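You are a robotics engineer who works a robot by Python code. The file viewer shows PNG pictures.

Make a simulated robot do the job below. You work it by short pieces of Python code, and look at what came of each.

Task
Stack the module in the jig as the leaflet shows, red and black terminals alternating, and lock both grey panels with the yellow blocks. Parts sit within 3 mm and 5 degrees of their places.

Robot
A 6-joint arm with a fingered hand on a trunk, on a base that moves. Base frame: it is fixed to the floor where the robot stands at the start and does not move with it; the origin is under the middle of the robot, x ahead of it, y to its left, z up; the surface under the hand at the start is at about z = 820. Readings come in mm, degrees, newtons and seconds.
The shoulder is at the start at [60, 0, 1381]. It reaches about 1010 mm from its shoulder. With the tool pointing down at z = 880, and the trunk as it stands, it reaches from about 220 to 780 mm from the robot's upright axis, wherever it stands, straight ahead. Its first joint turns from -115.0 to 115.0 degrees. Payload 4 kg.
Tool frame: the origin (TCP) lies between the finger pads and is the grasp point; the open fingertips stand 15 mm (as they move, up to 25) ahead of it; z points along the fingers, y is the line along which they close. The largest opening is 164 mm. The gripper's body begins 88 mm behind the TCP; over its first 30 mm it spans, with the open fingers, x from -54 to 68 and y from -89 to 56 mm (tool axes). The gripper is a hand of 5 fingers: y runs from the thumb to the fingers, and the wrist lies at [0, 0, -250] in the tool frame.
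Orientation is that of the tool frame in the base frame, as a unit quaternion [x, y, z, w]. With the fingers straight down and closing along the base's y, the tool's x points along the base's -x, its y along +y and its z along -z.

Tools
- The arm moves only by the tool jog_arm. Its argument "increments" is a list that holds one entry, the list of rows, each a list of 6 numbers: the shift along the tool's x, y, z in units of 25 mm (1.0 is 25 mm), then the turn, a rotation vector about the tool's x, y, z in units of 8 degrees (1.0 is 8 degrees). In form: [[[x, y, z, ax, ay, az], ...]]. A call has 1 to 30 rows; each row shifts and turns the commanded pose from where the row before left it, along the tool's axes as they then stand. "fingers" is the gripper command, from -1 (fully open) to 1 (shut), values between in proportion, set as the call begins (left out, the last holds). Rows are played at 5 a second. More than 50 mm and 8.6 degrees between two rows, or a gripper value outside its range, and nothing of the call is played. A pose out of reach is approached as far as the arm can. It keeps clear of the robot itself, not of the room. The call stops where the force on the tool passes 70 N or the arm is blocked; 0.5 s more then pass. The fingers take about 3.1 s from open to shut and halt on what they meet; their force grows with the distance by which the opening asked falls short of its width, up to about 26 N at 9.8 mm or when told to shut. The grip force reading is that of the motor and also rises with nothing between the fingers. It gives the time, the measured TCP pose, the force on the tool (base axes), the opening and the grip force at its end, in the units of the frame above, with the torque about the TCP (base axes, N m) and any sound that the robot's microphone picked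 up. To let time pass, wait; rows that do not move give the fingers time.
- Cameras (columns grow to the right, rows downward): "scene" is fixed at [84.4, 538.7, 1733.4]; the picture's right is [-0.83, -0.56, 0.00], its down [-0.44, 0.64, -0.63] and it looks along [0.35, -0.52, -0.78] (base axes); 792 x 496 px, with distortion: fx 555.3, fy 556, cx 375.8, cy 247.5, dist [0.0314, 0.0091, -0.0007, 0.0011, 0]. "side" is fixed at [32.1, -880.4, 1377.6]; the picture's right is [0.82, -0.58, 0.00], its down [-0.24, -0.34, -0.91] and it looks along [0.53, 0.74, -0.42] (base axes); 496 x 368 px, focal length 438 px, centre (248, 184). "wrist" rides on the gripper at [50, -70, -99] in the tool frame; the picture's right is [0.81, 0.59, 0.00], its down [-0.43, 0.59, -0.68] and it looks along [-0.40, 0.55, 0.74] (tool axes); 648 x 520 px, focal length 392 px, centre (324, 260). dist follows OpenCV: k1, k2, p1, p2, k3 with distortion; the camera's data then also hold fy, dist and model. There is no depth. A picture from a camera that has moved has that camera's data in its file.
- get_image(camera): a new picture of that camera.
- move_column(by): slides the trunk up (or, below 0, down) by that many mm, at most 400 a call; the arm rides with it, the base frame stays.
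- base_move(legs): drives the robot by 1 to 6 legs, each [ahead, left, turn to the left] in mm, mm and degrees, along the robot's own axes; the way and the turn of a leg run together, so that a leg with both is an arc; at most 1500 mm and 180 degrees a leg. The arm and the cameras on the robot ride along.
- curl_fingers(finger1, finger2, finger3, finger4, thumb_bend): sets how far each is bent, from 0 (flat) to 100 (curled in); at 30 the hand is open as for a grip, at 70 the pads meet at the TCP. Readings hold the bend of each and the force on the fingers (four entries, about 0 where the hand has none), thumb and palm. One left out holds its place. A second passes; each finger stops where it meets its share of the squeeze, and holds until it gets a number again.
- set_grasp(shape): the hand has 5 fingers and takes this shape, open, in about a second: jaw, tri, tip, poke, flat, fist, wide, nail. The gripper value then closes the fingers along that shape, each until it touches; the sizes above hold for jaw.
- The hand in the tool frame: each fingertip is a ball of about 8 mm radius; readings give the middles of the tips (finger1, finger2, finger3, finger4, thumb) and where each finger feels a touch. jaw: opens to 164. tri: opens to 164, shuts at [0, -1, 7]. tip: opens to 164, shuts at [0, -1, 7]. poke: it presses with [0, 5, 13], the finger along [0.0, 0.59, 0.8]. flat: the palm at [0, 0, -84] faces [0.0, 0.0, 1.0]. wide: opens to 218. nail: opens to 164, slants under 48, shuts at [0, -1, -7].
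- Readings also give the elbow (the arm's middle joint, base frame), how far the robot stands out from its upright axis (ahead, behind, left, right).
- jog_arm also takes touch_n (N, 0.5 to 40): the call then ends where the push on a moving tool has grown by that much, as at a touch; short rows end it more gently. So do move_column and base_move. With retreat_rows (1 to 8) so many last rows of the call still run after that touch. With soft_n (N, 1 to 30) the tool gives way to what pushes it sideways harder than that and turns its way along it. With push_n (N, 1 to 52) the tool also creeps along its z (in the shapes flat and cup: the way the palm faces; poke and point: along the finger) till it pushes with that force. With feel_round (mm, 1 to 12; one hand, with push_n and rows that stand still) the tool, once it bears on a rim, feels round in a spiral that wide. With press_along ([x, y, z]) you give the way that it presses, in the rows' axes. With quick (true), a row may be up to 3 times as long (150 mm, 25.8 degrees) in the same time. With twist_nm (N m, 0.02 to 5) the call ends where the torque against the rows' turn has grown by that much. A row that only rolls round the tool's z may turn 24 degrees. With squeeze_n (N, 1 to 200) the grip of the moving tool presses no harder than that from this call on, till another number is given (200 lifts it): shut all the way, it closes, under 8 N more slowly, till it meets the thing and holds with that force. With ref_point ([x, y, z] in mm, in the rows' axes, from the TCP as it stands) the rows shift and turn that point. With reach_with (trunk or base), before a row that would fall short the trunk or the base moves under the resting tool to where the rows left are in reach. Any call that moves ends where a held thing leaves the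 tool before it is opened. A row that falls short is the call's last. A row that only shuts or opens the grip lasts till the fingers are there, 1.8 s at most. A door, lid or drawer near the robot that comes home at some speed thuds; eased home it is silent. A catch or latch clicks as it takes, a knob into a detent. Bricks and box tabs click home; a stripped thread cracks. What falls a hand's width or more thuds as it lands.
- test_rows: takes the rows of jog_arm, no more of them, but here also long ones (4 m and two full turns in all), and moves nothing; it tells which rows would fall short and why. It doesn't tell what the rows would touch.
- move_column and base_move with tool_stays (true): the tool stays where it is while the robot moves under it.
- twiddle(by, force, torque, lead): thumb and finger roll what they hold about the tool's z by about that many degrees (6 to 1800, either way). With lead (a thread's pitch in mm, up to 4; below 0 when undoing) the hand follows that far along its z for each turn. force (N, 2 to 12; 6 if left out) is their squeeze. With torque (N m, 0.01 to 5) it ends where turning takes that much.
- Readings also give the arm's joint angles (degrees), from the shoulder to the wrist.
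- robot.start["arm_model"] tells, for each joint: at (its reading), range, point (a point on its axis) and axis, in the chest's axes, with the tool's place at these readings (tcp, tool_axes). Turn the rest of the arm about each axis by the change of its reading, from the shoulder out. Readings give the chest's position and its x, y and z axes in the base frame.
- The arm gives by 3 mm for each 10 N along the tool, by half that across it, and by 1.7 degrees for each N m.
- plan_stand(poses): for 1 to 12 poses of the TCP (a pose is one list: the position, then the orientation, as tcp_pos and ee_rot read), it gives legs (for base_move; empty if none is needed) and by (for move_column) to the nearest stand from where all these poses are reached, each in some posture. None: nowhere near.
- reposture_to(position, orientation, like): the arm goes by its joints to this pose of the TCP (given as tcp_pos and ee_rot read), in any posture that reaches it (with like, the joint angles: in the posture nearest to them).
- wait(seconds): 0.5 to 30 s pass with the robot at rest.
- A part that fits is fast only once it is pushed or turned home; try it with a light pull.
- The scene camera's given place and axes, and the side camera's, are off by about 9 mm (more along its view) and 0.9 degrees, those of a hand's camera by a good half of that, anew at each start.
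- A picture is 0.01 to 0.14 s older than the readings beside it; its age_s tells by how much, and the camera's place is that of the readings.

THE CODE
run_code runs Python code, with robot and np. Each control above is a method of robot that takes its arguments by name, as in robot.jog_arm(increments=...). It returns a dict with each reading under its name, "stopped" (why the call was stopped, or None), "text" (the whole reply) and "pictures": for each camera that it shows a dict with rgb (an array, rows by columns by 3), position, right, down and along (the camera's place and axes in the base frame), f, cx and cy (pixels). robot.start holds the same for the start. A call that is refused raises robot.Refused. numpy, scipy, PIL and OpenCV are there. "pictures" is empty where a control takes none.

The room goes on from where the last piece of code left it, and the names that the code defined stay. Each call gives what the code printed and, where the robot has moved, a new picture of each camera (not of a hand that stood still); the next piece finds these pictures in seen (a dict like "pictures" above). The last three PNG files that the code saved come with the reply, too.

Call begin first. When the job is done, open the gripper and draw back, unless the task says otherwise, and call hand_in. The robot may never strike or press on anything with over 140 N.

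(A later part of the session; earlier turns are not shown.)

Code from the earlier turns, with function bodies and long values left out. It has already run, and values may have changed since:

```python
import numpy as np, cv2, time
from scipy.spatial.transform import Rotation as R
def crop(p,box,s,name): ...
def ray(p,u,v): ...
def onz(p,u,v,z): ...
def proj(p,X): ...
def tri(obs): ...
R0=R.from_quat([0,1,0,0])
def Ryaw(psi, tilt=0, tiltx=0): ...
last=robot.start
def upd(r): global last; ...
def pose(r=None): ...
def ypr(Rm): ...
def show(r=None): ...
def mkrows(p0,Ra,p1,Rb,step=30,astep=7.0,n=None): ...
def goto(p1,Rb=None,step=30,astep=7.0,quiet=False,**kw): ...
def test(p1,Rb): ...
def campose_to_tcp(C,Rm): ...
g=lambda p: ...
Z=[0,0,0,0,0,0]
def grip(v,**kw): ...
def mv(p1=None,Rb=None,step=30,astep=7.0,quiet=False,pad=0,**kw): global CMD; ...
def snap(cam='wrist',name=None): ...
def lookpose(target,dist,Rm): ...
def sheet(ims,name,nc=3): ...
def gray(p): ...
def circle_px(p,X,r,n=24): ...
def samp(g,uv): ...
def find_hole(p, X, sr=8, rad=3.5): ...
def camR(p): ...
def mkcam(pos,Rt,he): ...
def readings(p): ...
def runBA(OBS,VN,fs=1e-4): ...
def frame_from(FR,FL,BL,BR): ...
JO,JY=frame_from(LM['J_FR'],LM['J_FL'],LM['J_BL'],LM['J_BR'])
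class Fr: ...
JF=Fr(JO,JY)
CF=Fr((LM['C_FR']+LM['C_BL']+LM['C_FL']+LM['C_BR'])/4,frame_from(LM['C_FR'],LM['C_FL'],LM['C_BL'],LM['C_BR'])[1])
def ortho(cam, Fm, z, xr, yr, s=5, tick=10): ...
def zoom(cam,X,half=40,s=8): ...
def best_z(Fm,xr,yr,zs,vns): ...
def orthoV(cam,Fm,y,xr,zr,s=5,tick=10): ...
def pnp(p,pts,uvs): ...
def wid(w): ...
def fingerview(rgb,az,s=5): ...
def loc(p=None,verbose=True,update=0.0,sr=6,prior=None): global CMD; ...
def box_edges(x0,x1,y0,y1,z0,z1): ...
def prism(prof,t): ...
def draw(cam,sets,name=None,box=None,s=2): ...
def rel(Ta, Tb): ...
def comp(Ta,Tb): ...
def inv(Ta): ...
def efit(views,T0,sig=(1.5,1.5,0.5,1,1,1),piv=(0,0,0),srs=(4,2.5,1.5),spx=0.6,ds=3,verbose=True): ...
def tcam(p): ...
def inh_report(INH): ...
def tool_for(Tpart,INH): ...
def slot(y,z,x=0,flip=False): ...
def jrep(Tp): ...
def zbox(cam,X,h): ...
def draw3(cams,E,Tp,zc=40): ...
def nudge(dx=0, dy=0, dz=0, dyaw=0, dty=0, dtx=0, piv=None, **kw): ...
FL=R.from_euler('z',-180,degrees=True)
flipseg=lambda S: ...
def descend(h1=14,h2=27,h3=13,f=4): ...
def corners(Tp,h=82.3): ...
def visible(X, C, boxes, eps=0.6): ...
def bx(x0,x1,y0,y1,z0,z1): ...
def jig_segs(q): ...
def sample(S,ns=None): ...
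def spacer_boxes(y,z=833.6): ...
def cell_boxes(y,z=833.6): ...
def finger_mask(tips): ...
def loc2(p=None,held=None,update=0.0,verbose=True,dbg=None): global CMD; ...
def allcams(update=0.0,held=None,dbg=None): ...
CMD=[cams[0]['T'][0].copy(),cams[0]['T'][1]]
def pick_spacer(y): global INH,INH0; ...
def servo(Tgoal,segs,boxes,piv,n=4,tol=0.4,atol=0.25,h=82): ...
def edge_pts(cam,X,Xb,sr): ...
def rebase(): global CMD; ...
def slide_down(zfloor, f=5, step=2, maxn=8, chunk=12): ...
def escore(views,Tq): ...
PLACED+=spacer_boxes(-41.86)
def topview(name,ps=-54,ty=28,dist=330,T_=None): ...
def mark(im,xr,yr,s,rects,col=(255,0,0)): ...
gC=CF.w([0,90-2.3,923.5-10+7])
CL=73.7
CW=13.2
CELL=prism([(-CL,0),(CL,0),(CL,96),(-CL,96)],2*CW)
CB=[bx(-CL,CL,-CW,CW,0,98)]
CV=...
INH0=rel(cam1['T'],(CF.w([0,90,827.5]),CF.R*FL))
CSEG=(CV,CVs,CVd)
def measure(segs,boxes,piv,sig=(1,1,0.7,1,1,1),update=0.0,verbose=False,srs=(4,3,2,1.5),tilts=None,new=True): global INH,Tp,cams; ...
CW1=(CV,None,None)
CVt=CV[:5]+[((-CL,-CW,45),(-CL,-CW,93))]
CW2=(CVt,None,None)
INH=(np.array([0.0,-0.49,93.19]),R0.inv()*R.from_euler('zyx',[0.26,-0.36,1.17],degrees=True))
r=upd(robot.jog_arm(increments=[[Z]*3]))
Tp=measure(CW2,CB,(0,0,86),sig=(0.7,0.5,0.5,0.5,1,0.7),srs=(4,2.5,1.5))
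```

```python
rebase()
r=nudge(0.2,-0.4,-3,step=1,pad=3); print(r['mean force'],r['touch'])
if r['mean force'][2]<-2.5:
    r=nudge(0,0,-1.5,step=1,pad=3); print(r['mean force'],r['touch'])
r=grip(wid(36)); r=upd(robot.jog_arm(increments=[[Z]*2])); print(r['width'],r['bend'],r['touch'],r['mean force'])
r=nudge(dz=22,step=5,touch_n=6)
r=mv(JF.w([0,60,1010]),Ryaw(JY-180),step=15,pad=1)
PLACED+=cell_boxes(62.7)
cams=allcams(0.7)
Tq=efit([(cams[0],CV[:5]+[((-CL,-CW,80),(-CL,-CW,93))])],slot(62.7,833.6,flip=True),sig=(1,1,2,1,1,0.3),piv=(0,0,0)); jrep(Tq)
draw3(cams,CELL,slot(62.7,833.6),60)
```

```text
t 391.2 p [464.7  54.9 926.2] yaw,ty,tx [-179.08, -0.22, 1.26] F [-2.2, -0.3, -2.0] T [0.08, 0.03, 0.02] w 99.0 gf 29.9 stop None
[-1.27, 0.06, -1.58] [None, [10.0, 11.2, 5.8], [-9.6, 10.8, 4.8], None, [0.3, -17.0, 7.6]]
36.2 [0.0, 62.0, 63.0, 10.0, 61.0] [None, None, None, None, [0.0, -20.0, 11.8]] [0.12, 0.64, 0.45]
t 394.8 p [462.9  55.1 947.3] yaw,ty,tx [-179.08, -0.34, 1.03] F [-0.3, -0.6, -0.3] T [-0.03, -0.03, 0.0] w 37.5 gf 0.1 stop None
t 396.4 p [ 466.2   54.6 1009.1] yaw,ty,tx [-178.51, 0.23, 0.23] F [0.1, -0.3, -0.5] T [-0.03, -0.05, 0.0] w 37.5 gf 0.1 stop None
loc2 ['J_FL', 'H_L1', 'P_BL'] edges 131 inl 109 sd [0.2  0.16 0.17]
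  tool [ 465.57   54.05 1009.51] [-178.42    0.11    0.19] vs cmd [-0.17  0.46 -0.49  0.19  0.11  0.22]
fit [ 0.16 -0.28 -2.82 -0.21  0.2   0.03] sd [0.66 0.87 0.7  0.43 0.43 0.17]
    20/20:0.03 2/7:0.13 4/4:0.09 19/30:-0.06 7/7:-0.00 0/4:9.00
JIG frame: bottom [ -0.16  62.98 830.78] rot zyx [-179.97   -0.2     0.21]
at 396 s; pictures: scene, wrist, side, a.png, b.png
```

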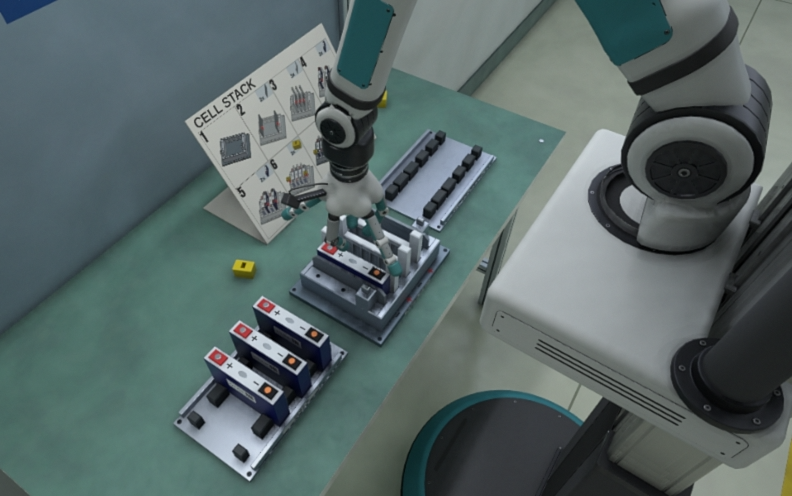

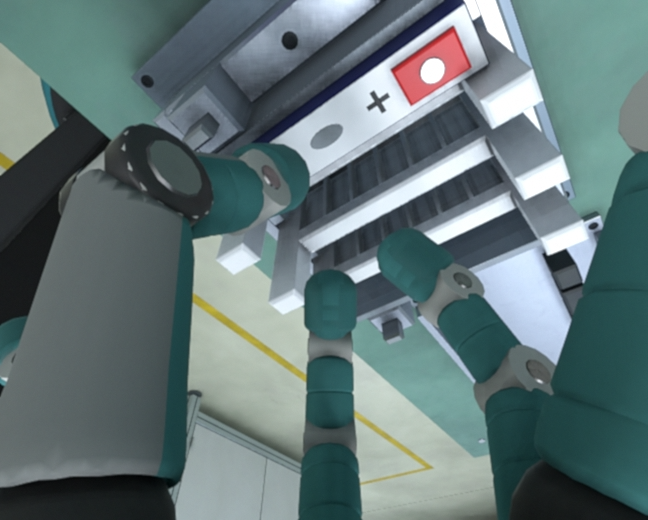

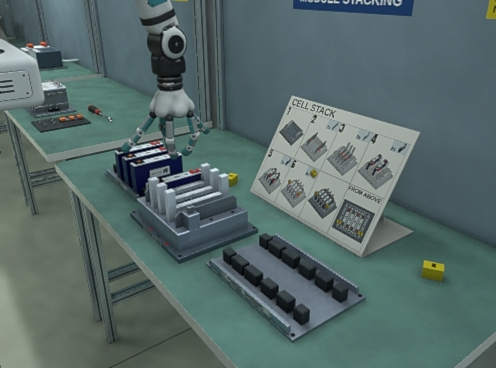

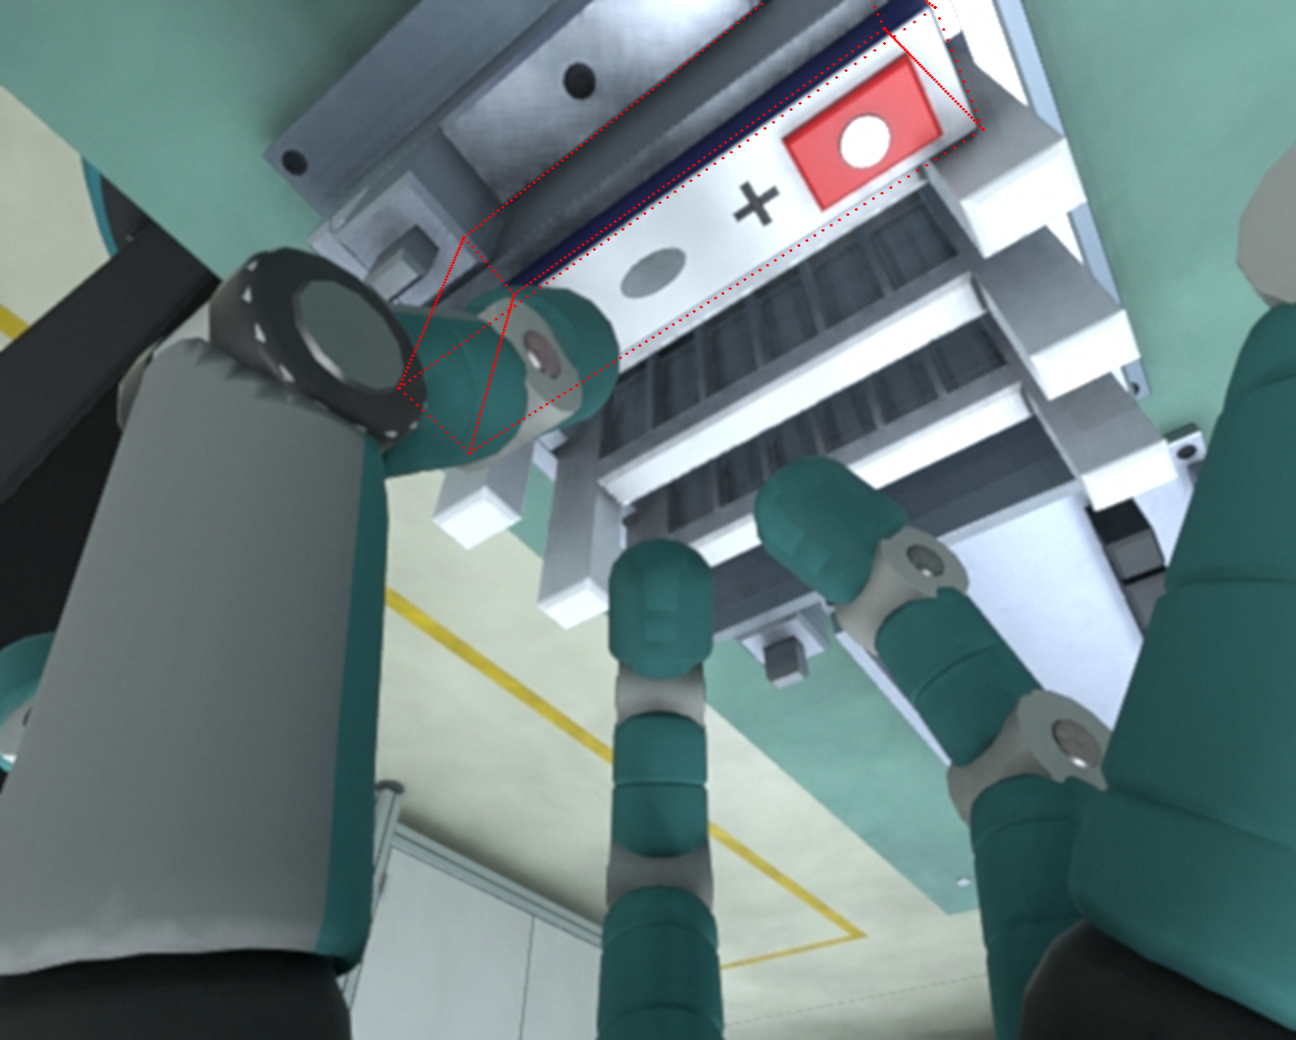

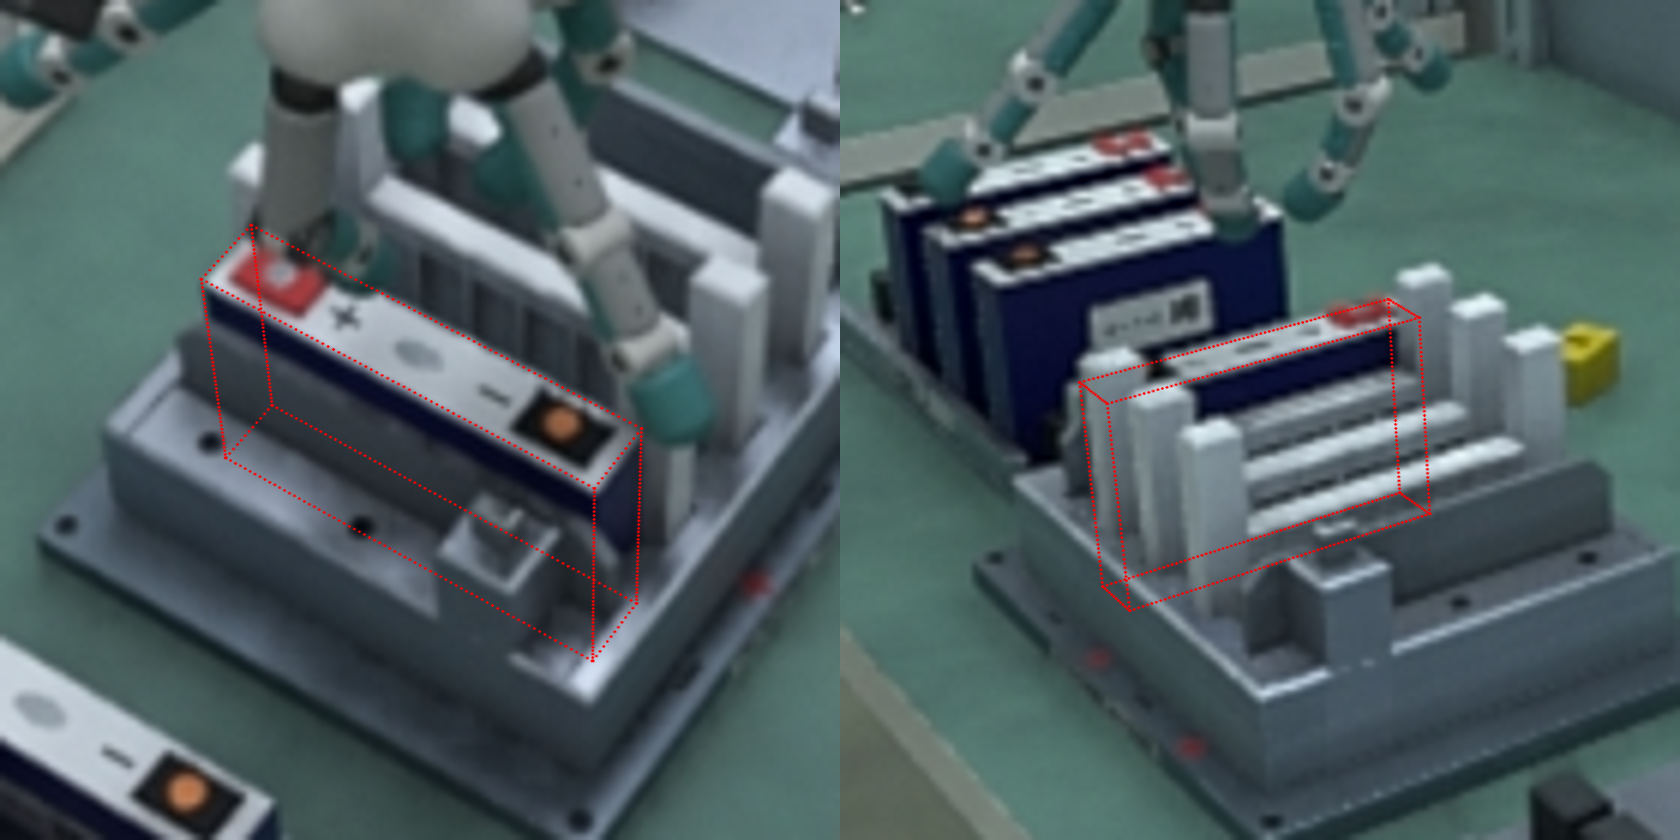

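```python
def pick_cell(y,flip,depth=10):
    global INH,INH0,gC
    s=-1 if flip else 1
    gC=CF.w([0,y+s*2.2,923.5-depth+7]); Rm=Ryaw(CF.yaw-(180 if flip else 0))
    r=mv([CMD[0][0],CMD[0][1],1060],quiet=True)
    r=grip(wid(43))
    mid=(CMD[0]+gC+[0,0,140])/2; mid[2]=1060
    if abs(abs(ypr(CMD[1])[0])-abs(ypr(Rm)[0]))>90: r=mv(mid,Ryaw(-90),quiet=True)
    r=mv(gC+[0,0,140],Rm,pad=1); cam=loc2(update=0.7)
    r=mv(gC+[0,0,60],Rm,pad=1); cam=loc2(update=0.5)
    r=mv(gC+[0,0,25],Rm,step=10,pad=1); cam=loc2(update=0.3)
    r=mv(gC,Rm,step=8,pad=1,touch_n=5); assert not r['stopped']
    r=grip(1.0,squeeze_n=200); r=upd(robot.jog_arm(increments=[[Z]*3])); print(r['width'],r['gripper_force'],r['touch'])
    r=upd(robot.curl_fingers(finger1=0,finger4=0)); print(r['bend'],r['finger forces'])
    cam1=loc2()
    INH0=rel(cam1['T'],(CF.w([0,y,827.5]),CF.R*FL if flip else CF.R)); inh_report(INH0)
    r=mv(gC+[0,0,7],step=2,pad=4); print(r['mean force'],r['bend'],r['finger forces'],r['touch'])
    p=snap('wrist'); INH=efit([(tcam(p),CV)],INH0,sig=(2,2,2,2,2,2),piv=(0,0,86),srs=(6,4,2.5,1.5)); inh_report(INH)
    assert r['mean force'][2]<-6.5
    return p
def lift_cell():
    global INH
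    r=mv(gC+[0,0,40],step=5); assert not r['stopped']
    r=mv(gC+[0,0,155],step=12,pad=2)
    p=snap('wrist'); INH=efit([(tcam(p),CV)],INH,sig=(2,2,2,2,2,2),piv=(0,0,86),srs=(6,4,2.5,1.5)); inh_report(INH)
p=pick_cell(-90,False)
lift_cell()
tp=tool_for(slot(-21.1,980),INH); r=mv(*tp,step=15,pad=2)
cam=loc2(update=0.8,held=(INH,CB))
tp=tool_for(slot(-21.1,956),INH); r=mv(*tp,step=8,pad=3)
ok=servo(slot(-21.1,955),CW1,CB,(0,0,86),n=4,tol=0.5,atol=0.25); print(ok); corners(Tp,CL); inh_report(INH)
Tq=efit(list(zip(cams,CSEG)),Tp,piv=(0,0,86)); jrep(Tq)
draw3(cams,CELL,Tp,50)
```

```text
t 404.3 p [ 480.8  220.7 1061.5] yaw,ty,tx [1.38, 0.0, 0.11] F [0.5, 0.1, 0.2] T [0.03, 0.02, -0.01] w 44.9 gf 0.1 stop None
loc2 ['C_BR'] edges 5 inl 3 sd [0.42 0.38 0.55]
  tool [ 480.87  220.75 1060.79] [1.34 0.08 0.04] vs cmd [-0.83 -0.21  0.29  0.04  0.08  0.02]
t 405.2 p [481. 221. 980.] yaw,ty,tx [1.26, 0.0, 0.11] F [0.3, 0.1, 0.9] T [-0.01, -0.03, 0.01] w 44.9 gf 0.1 stop None
loc2 ['J_BL', 'C_BR'] edges 21 inl 2 sd [0.37 0.31 0.46]
  tool [479.91 219.83 980.19] [ 1.14  0.2  -0.03] vs cmd [-1.79 -1.13 -0.31 -0.03  0.2  -0.19]
t 406.7 p [482.4 221.6 945.9] yaw,ty,tx [1.26, 0.0, 0.11] F [-0.1, -0.2, 0.0] T [0.02, -0.03, 0.01] w 44.9 gf 0.1 stop None
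loc2 ['J_BL', 'C_BR'] edges 23 inl 1 sd [0.32 0.26 0.39]
  tool [481.94 220.79 946.48] [ 1.17 -0.01  0.02] vs cmd [ 0.24 -0.17  0.98  0.02 -0.01 -0.15]
t 408.1 p [482.1 220.8 920.8] yaw,ty,tx [1.6, 0.0, -0.0] F [0.5, -0.4, 0.9] T [0.01, 0.01, -0.03] w 45.2 gf 0.0 stop None
26.2 26.3 [None, [9.5, 11.4, 5.9], [-8.9, 10.4, 4.3], None, [-0.1, -16.0, 5.8]]
[5.0, 65.0, 65.0, 5.0, 63.0] [0.0, 13.6, 12.7, 0.0, 26.8, 0.0]
loc2 ['J_BL'] edges 21 inl 4 sd [0.41 0.25 0.49]
  tool [481.4  221.02 920.03] [ 1.61  0.06 -0.03] vs cmd [-0.3   0.06 -0.47 -0.03  0.06  0.28]
in hand: bottom [-0.39 -2.22 92.54] top [-0.31 -2.25 22.54] rot(zyx) [-0.28 -0.06  0.03]
t 413.1 p [482.  221.7 925.7] yaw,ty,tx [1.72, -0.0, -0.11] F [0.3, -0.2, -7.3] T [-0.03, 0.03, 0.01] w 99.3 gf 25.3 stop None
[0.29, -0.18, -7.35] [0.0, 65.0, 65.0, 2.0, 63.0] [0.0, 13.1, 12.5, 0.0, 25.8, 0.0] [None, [9.3, 10.4, 6.0], [-8.5, 10.7, 6.4], None, [0.0, -16.7, 5.9]]
fit [ 0.37 -0.31 -0.46  0.28 -0.26 -0.19] sd [0.08 0.14 0.2  0.06 0.09 0.08]
    19/20:0.03 5/7:-0.05 4/4:-0.08 30/30:0.02 7/7:-0.17 23/24:0.10 18/23:0.02
in hand: bottom [-1.15 -2.11 92.99] top [-0.75 -2.49 22.99] rot(zyx) [-0.47 -0.33  0.31]
t 414.9 p [483.  222.2 961.7] yaw,ty,tx [1.6, 0.0, -0.0] F [0.1, 1.0, -8.0] T [0.01, -0.02, 0.0] w 99.3 gf 25.6 stop None
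t 417.5 p [ 483.5  219.9 1074.7] yaw,ty,tx [1.72, 0.11, -0.12] F [-0.1, -0.3, -8.1] T [0.04, -0.03, 0.04] w 99.3 gf 25.5 stop None
fit [-0.19  0.43 -0.76  0.49 -0.5  -0.01] sd [0.09 0.15 0.21 0.06 0.09 0.08]
    20/20:0.04 5/7:-0.16 4/4:-0.27 30/30:0.02 6/7:-0.58 24/24:0.03 22/23:-0.04
in hand: bottom [-1.72 -0.95 93.73] top [-0.71 -1.92 23.75] rot(zyx) [-0.47 -0.83  0.79]
t 421.3 p [ 467.9  -27.  1073.3] yaw,ty,tx [1.72, 0.68, -0.7] F [-0.2, -0.3, -7.1] T [0.02, -0.04, 0.01] w 99.3 gf 26.2 stop None
loc2 ['J_BR', 'H_R2'] edges 82 inl 56 sd [0.34 0.31 0.41]
  tool [ 468.93  -25.48 1073.66] [ 1.68  0.69 -0.67] vs cmd [ 1.69 -0.23 -0.07  0.15 -0.12 -0.15]
t 422.6 p [ 468.1  -25.8 1049.8] yaw,ty,tx [2.18, 0.56, -0.7] F [-0.6, -0.5, -8.0] T [0.04, 0.03, -0.02] w 99.3 gf 26.6 stop None
loc2 ['J_BR', 'H_R2'] edges 67 inl 52 sd [0.33 0.28 0.42]
  tool [ 466.83  -25.46 1049.66] [ 2.09  0.79 -0.73] vs cmd [-0.4  -0.21 -0.07  0.09 -0.01  0.25]
scores ['0.84/-20.5']
JIG frame: bottom [ -1.21 -20.51 955.57] rot zyx [-0.    0.58  0.49]
loc2 ['J_BR', 'H_R2'] edges 66 inl 46 sd [0.33 0.28 0.44]
  tool [ 467.3   -25.23 1048.48] [ 2.07  0.55 -1.08] vs cmd [-0.2   0.05 -0.67  0.07  0.33  0.23]
scores ['0.85/-20.8']
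JIG frame: bottom [ -0.27 -20.76 954.34] rot zyx [0.   0.29 0.18]
True
   corner [-73.97 -20.77 954.71]
   corner [ 73.43 -20.76 953.97]
in hand: bottom [-0.98 -0.19 94.15] top [-0.61 -1.7  24.17] rot(zyx) [-0.69 -0.3   1.24]
fit [ 0.17 -0.53  0.73  0.1  -0.01 -0.17] sd [0.08 0.12 0.17 0.07 0.1  0.07]
    20/20:0.09 4/7:0.51 0/4:-0.95 26/30:-0.06 1/7:-0.89 23/24:0.01 21/23:0.28
    48/48:-0.30 29/30:-0.29 30/30:-0.25 7/7:0.11
    18/48:-1.39 30/30:-0.22 13/15:-0.06 10/40:-0.72
JIG frame: bottom [ -0.09 -21.14 955.07] rot zyx [-0.16  0.28  0.28]
at 424 s; pictures: scene, wrist, side, a.png, b.png
```

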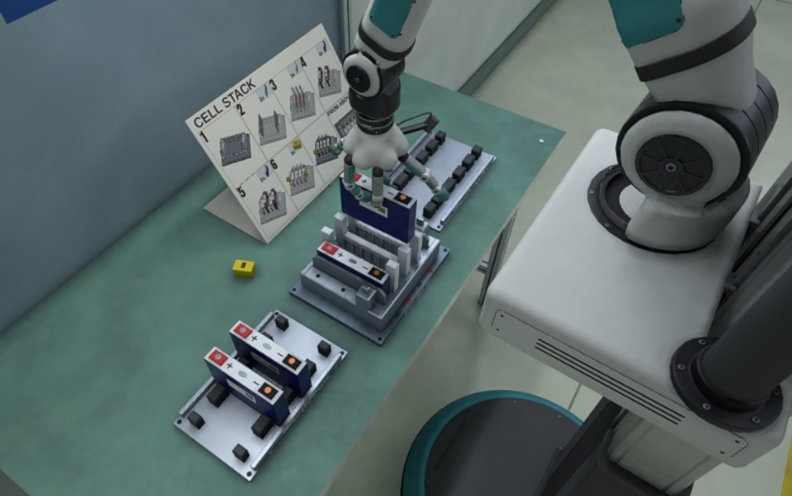

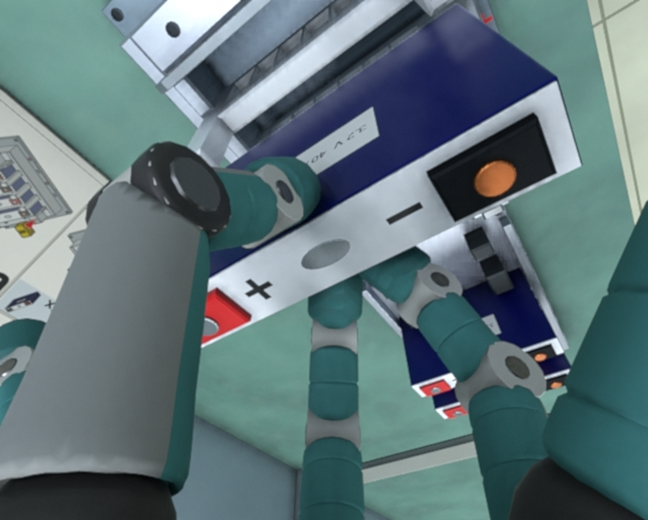

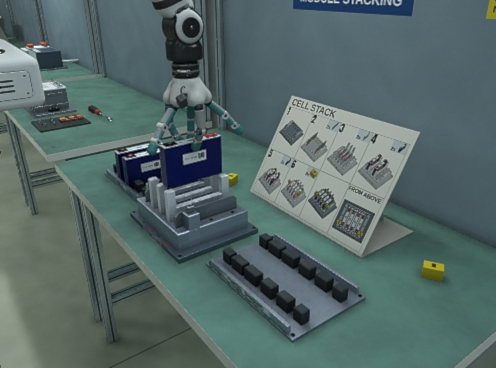

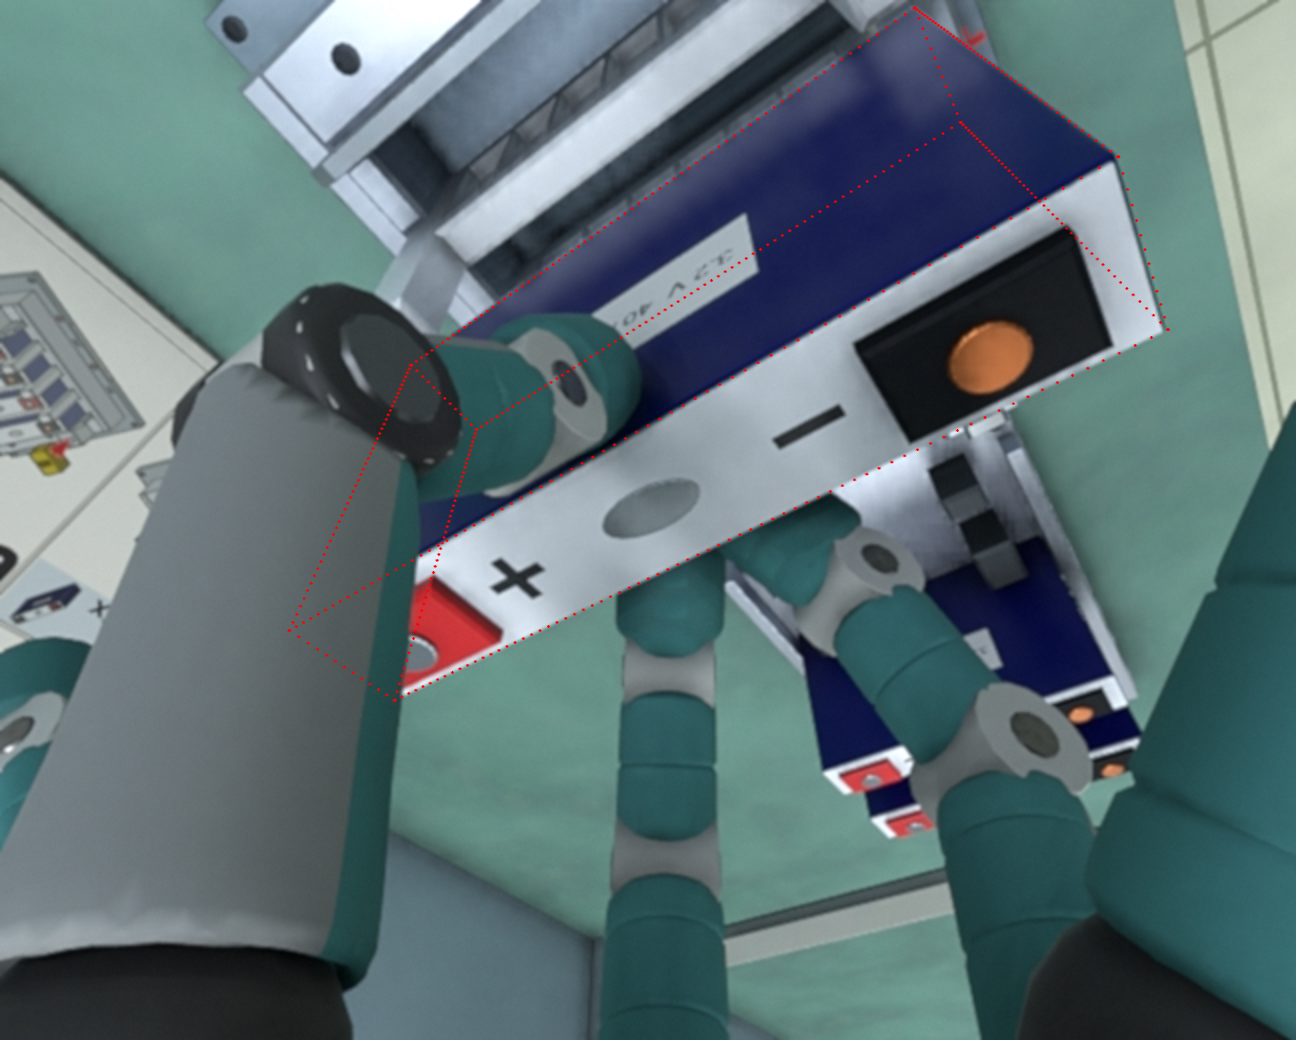

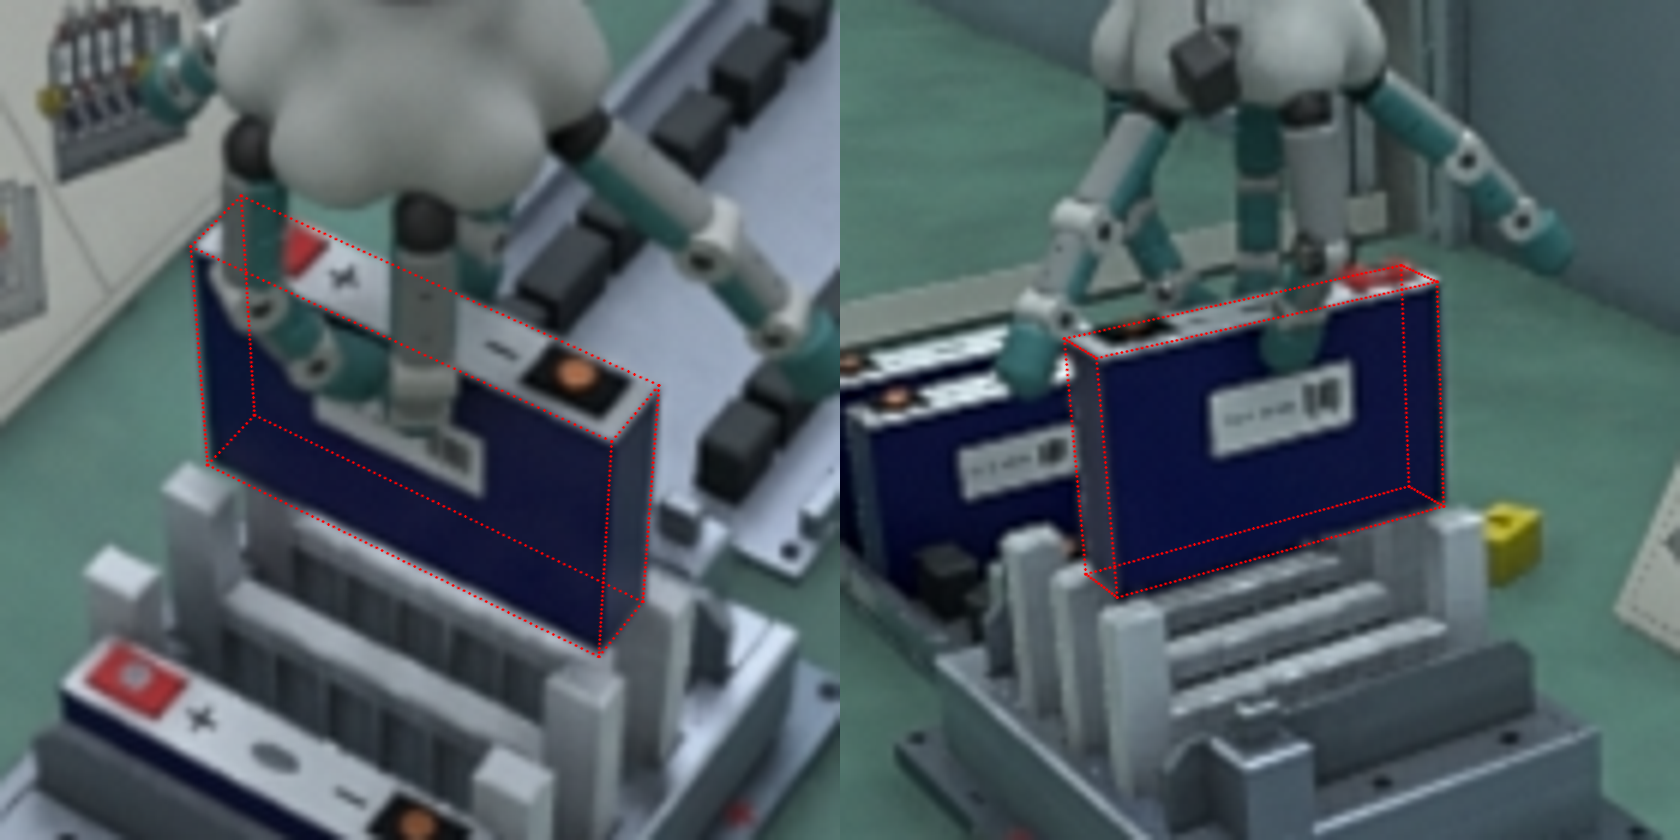

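```python
r=nudge(0,-0.1,-10,step=1.5,pad=3,touch_n=4); print(r.get('mean force'))
if not r['stopped']:
    r=nudge(0,0,-30,step=4,pad=3,touch_n=5); print(r.get('mean force'))
if not r['stopped']:
    r=nudge(0,0,-33,step=4,pad=3,touch_n=5); print(r.get('mean force'))
Tp=measure(CW2,CB,(0,0,86),sig=(0.7,0.5,0.4,0.5,0.6,0.5),srs=(4,2.5,1.5)); corners(Tp,CL); inh_report(INH)
```

```text
t 426.4 p [ 466.5  -25.5 1038.9] yaw,ty,tx [2.18, 0.44, -1.15] F [-0.4, -0.5, -6.3] T [0.03, -0.03, 0.02] w 99.3 gf 27.0 stop None
[-0.13, 0.25, -8.01]
t 428.8 p [ 467.4  -25.8 1009.3] yaw,ty,tx [2.18, 0.44, -1.15] F [0.2, -0.4, -7.8] T [0.0, -0.02, 0.01] w 99.3 gf 25.9 stop None
[0.17, 0.23, -7.5]
t 431.4 p [466.1 -26.6 975.8] yaw,ty,tx [2.18, 0.44, -1.15] F [0.7, -0.2, -6.9] T [0.04, -0.01, 0.02] w 99.3 gf 26.0 stop None
[-0.23, -0.03, -7.76]
loc2 ['J_BR', 'H_R2'] edges 63 inl 50 sd [0.27 0.18 0.36]
  tool [466.68 -25.72 976.3 ] [ 2.07  0.45 -1.13] vs cmd [-0.82 -0.34  0.15  0.02  0.23  0.23]
scores ['0.79/-21.3']
JIG frame: bottom [ -0.61 -21.31 882.28] rot zyx [0.01 0.25 0.21]
   corner [-74.31 -21.32 882.6 ]
   corner [ 73.09 -21.3  881.97]
in hand: bottom [-1.12 -0.18 94.03] top [-0.82 -1.8  24.05] rot(zyx) [-0.69 -0.25  1.33]
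at 431 s; pictures: scene, wrist, side
```

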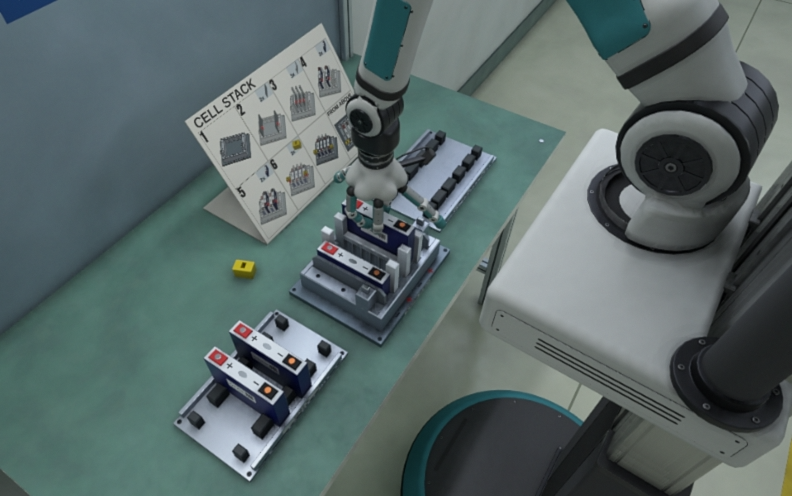

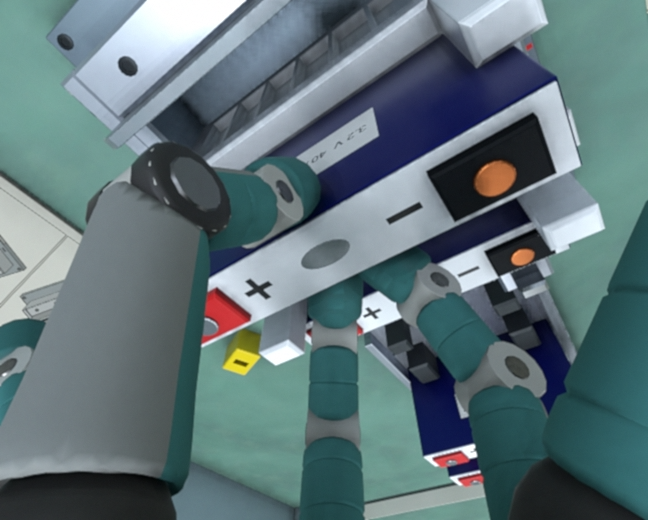

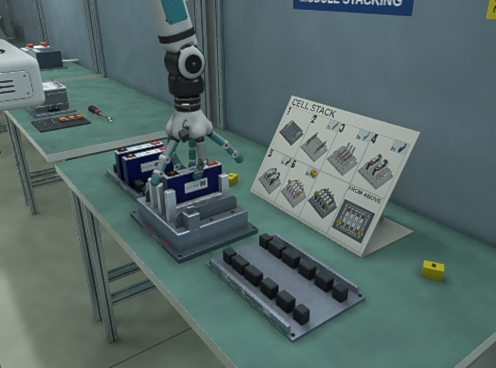

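```python
r=nudge(0.4,0.1,-10,step=1.5,pad=3,touch_n=5); print(r.get('mean force'))
if not r['stopped']:
    r=slide_down(927.3,f=5)
print(last['touch'],last['finger forces'])
Tp=measure(CW2,CB,(0,0,86),sig=(0.7,0.5,0.4,0.5,1,0.5),srs=(4,2.5,1.5)); corners(Tp,CL); inh_report(INH)
```

```text
t 433.6 p [467.3 -24.9 967.1] yaw,ty,tx [2.18, 0.44, -1.15] F [0.1, 0.5, -7.7] T [0.05, 0.04, -0.02] w 99.3 gf 26.0 stop None
[-0.05, 0.01, -7.76]
z 953.7 F [ 0.33 -0.18 -7.3 ] 
z 941.5 F [ 0.18  0.67 -8.16] 
z 930.7 F [-0.25  0.49 -7.53] 
z 926.3 F [-0.44 -0.03 -5.85] stop
[None, [7.8, 11.1, 5.8], [-8.3, 11.1, 5.0], None, [0.0, -16.1, 6.4]] [0.1, 13.5, 12.8, 0.0, 26.3, 0.0]
loc2 ['J_BR', 'H_R2'] edges 53 inl 46 sd [0.29 0.13 0.36]
  tool [467.27 -25.55 926.72] [ 2.17  0.49 -1.16] vs cmd [ 0.57  0.05  0.42 -0.01  0.05 -0.01]
scores ['0.66/-21.2']
JIG frame: bottom [  1.07 -21.25 832.66] rot zyx [-0.08 -0.2   0.15]
   corner [-72.63 -21.14 832.4 ]
   corner [ 74.77 -21.35 832.91]
in hand: bottom [-2.26 -0.24 94.07] top [-1.37 -1.81 24.09] rot(zyx) [-0.88 -0.73  1.28]
at 442 s; pictures: scene, wrist, side
```

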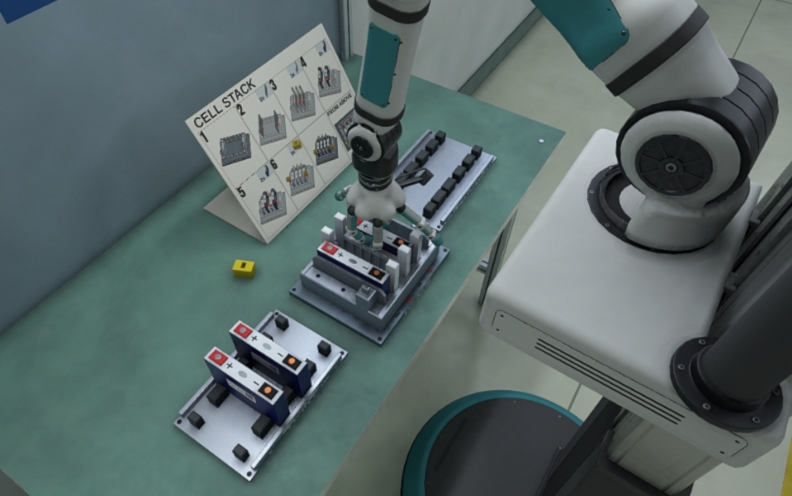

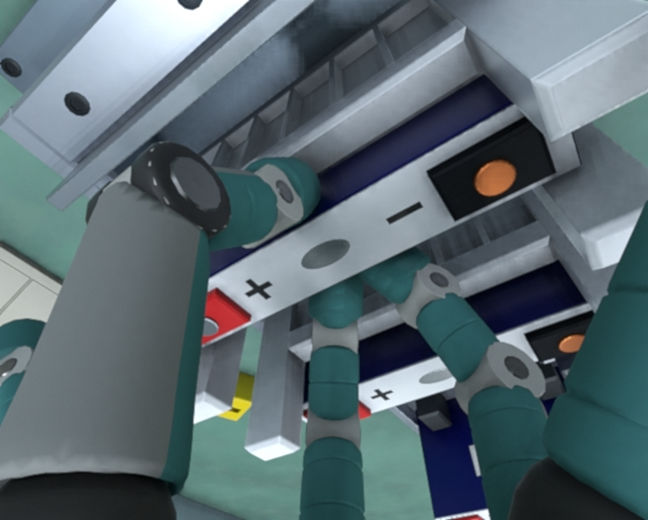

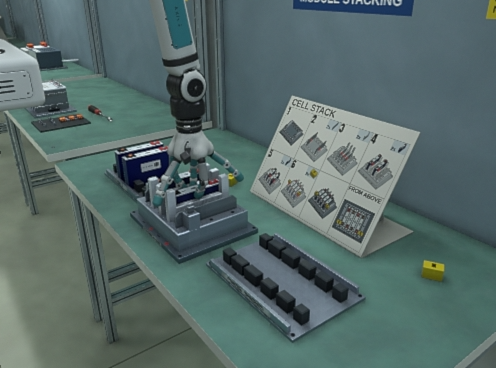

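```python
rebase()
r=nudge(0,0,-2,step=1,pad=3); print(r['mean force'],r['touch'])
r=grip(wid(35)); r=upd(robot.jog_arm(increments=[[Z]*2])); print(r['width'],r['bend'],r['touch'],r['mean force'])
r=nudge(dz=25,step=5,touch_n=6)
r=mv(JF.w([0,-18,1010]),Ryaw(JY),step=15,pad=1)
PLACED+=cell_boxes(-21)
cam=loc2(update=0.7)
draw(cam,[(CELL,slot(-21,832.6),(255,0,0)),(CELL,slot(62.7,832.6),(255,0,0))],'a.png')
p=pick_cell(30,True,depth=8.5)
draw(tcam(p),[(CELL,INH,(255,0,0))],'b.png');
```

```text
t 443.1 p [466.8 -25.5 926. ] yaw,ty,tx [2.18, 0.44, -1.15] F [-1.3, -0.6, -1.3] T [-0.02, 0.0, -0.02] w 99.3 gf 27.0 stop None
[-0.34, 0.0, -1.37] [None, [8.3, 11.4, 4.2], [-8.9, 11.5, 4.7], None, [0.2, -16.1, 6.4]]
Traceback (most recent call last):
  File "code71", line 4, in <module>
    r=grip(wid(35)); r=upd(robot.jog_arm(increments=[[Z]*2])); print(r['width'],r['bend'],r['touch'],r['mean force'])
                                                                                          ~^^^^^^^^^
KeyError: 'touch'
at 445 s; pictures: scene, wrist, side
```

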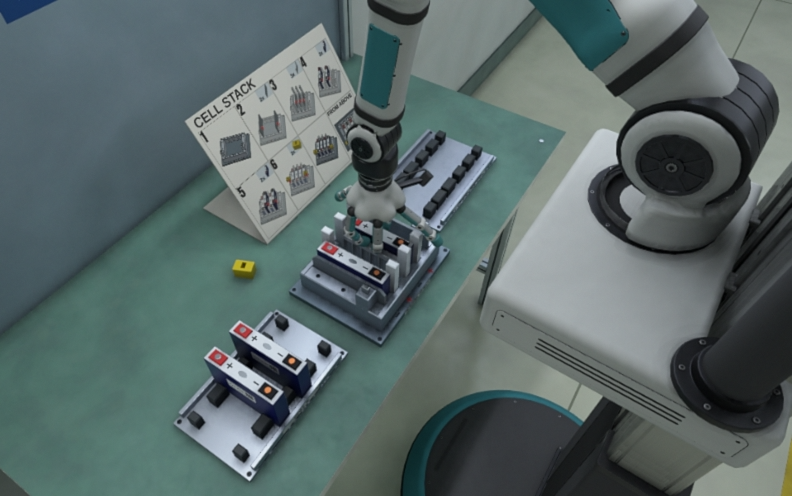

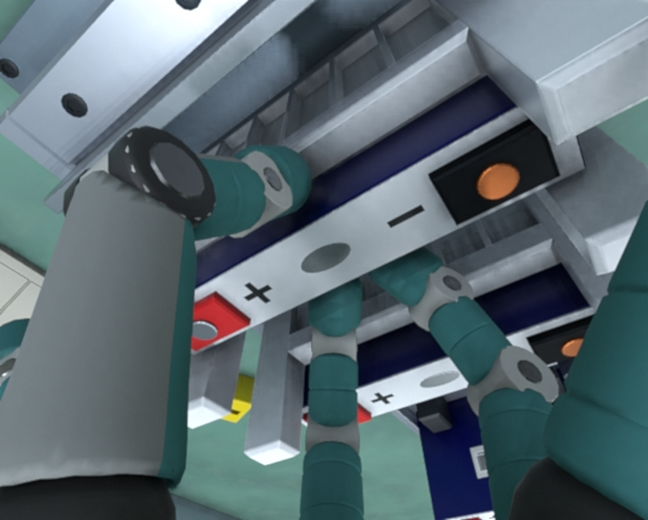

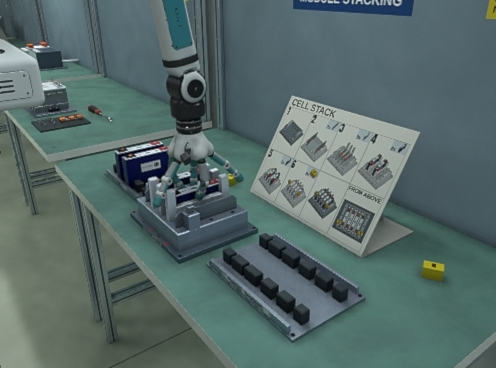

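```python
def upd(r):
    global last
    r=dict(r); r.setdefault('touch',None); last=r; return r
r=nudge(dz=25,step=5,touch_n=6)
r=mv(JF.w([0,-18,1010]),Ryaw(JY),step=15,pad=1)
PLACED+=cell_boxes(-21)
cam=loc2(update=0.7)
draw(cam,[(CELL,slot(-21,832.6),(255,0,0)),(CELL,slot(62.7,832.6),(255,0,0))],'a.png')
p=pick_cell(30,True,depth=8.5)
draw(tcam(p),[(CELL,INH,(255,0,0))],'b.png');
```

```text
t 446.7 p [466.6 -26.6 948.7] yaw,ty,tx [2.18, 0.44, -1.15] F [0.6, -0.7, -0.1] T [0.0, 0.03, 0.02] w 34.9 gf 0.1 stop None
t 448.1 p [ 468.5  -25.5 1009.2] yaw,ty,tx [1.72, 0.12, 0.23] F [0.3, 0.4, 0.4] T [0.01, 0.01, -0.01] w 35.2 gf 0.0 stop None
loc2 ['J_BR', 'H_R2', 'C_BR'] edges 113 inl 85 sd [0.24 0.19 0.19]
  tool [ 467.36  -24.59 1010.79] [ 1.6   0.13 -0.06] vs cmd [-0.23 -0.21  0.79 -0.06  0.13  0.24]
t 455.8 p [ 481.1  337.7 1062.6] yaw,ty,tx [-178.97, -0.0, -0.23] F [-0.2, -0.4, 0.5] T [-0.02, -0.01, 0.03] w 42.9 gf 0.0 stop None
loc2 ['J_BL', 'H_L2', 'C_FR'] edges 170 inl 126 sd [0.38 0.38 0.4 ]
  tool [ 480.81  336.85 1062.77] [-178.74   -0.11   -0.19] vs cmd [ 1.78  0.32  0.77 -0.19 -0.11 -0.07]
t 457.0 p [479.8 338.6 983. ] yaw,ty,tx [-178.85, -0.0, -0.23] F [-0.5, -0.1, 0.5] T [-0.01, -0.02, 0.03] w 42.9 gf 0.0 stop None
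loc2 ['J_BL', 'H_L2', 'C_FL'] edges 80 inl 39 sd [0.29 0.29 0.24]
  tool [479.3  336.76 982.03] [-178.83   -0.02   -0.11] vs cmd [ 0.27  0.23  0.03 -0.11 -0.02 -0.16]
t 458.2 p [479.7 335.4 947.4] yaw,ty,tx [-178.85, -0.0, -0.11] F [0.0, 0.0, -0.4] T [0.0, 0.01, 0.0] w 42.9 gf 0.0 stop None
loc2 ['J_FL', 'J_BL', 'C_FL'] edges 65 inl 8 sd [0.26 0.26 0.23]
  tool [479.71 336.6  948.38] [-178.81   -0.06   -0.16] vs cmd [ 0.68  0.07  1.38 -0.16 -0.06 -0.13]
t 459.6 p [479.8 336.3 922.5] yaw,ty,tx [-178.97, 0.0, 0.46] F [0.3, 0.5, 0.1] T [-0.01, 0.01, 0.0] w 42.9 gf 0.1 stop None
27.1 25.7 [None, [9.9, 12.4, 6.8], [-10.0, 11.7, 4.8], None, [-0.8, -15.1, 5.4]]
[8.0, 65.0, 65.0, 4.0, 64.0] [0.0, 14.1, 12.0, 0.0, 26.6, 0.1]
loc2 ['C_FL'] edges 52 inl 41 sd [0.29 0.25 0.3 ]
  tool [479.88 337.87 921.18] [-178.7    -0.03    0.5 ] vs cmd [ 0.86  1.33 -0.82  0.5  -0.03 -0.03]
in hand: bottom [-0.96 -0.06 93.68] top [-0.91 -0.68 23.68] rot(zyx) [ 0.03 -0.04  0.5 ]
t 464.7 p [479.8 336.5 927.1] yaw,ty,tx [-178.97, 0.0, 0.46] F [-0.3, 0.1, -7.6] T [-0.02, 0.01, 0.0] w 98.2 gf 26.0 stop None
[-0.01, 0.28, -7.65] [8.0, 65.0, 65.0, 1.0, 64.0] [0.0, 13.7, 11.8, 0.0, 25.6, 0.0] [None, [10.2, 12.4, 5.4], [-10.6, 11.8, 5.8], None, [0.0, -14.8, 6.2]]
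fit [-0.58 -0.85  0.18  0.24 -0.44  0.13] sd [0.08 0.14 0.2  0.06 0.1  0.08]
    20/20:0.04 5/7:-0.16 4/4:-0.19 29/30:0.03 4/7:-0.48 22/24:0.11 18/23:0.01
in hand: bottom [-1.04 -0.56 93.5 ] top [-0.45 -1.47 23.51] rot(zyx) [ 0.16 -0.48  0.74]
at 465 s; pictures: scene, wrist, side, a.png, b.png
```

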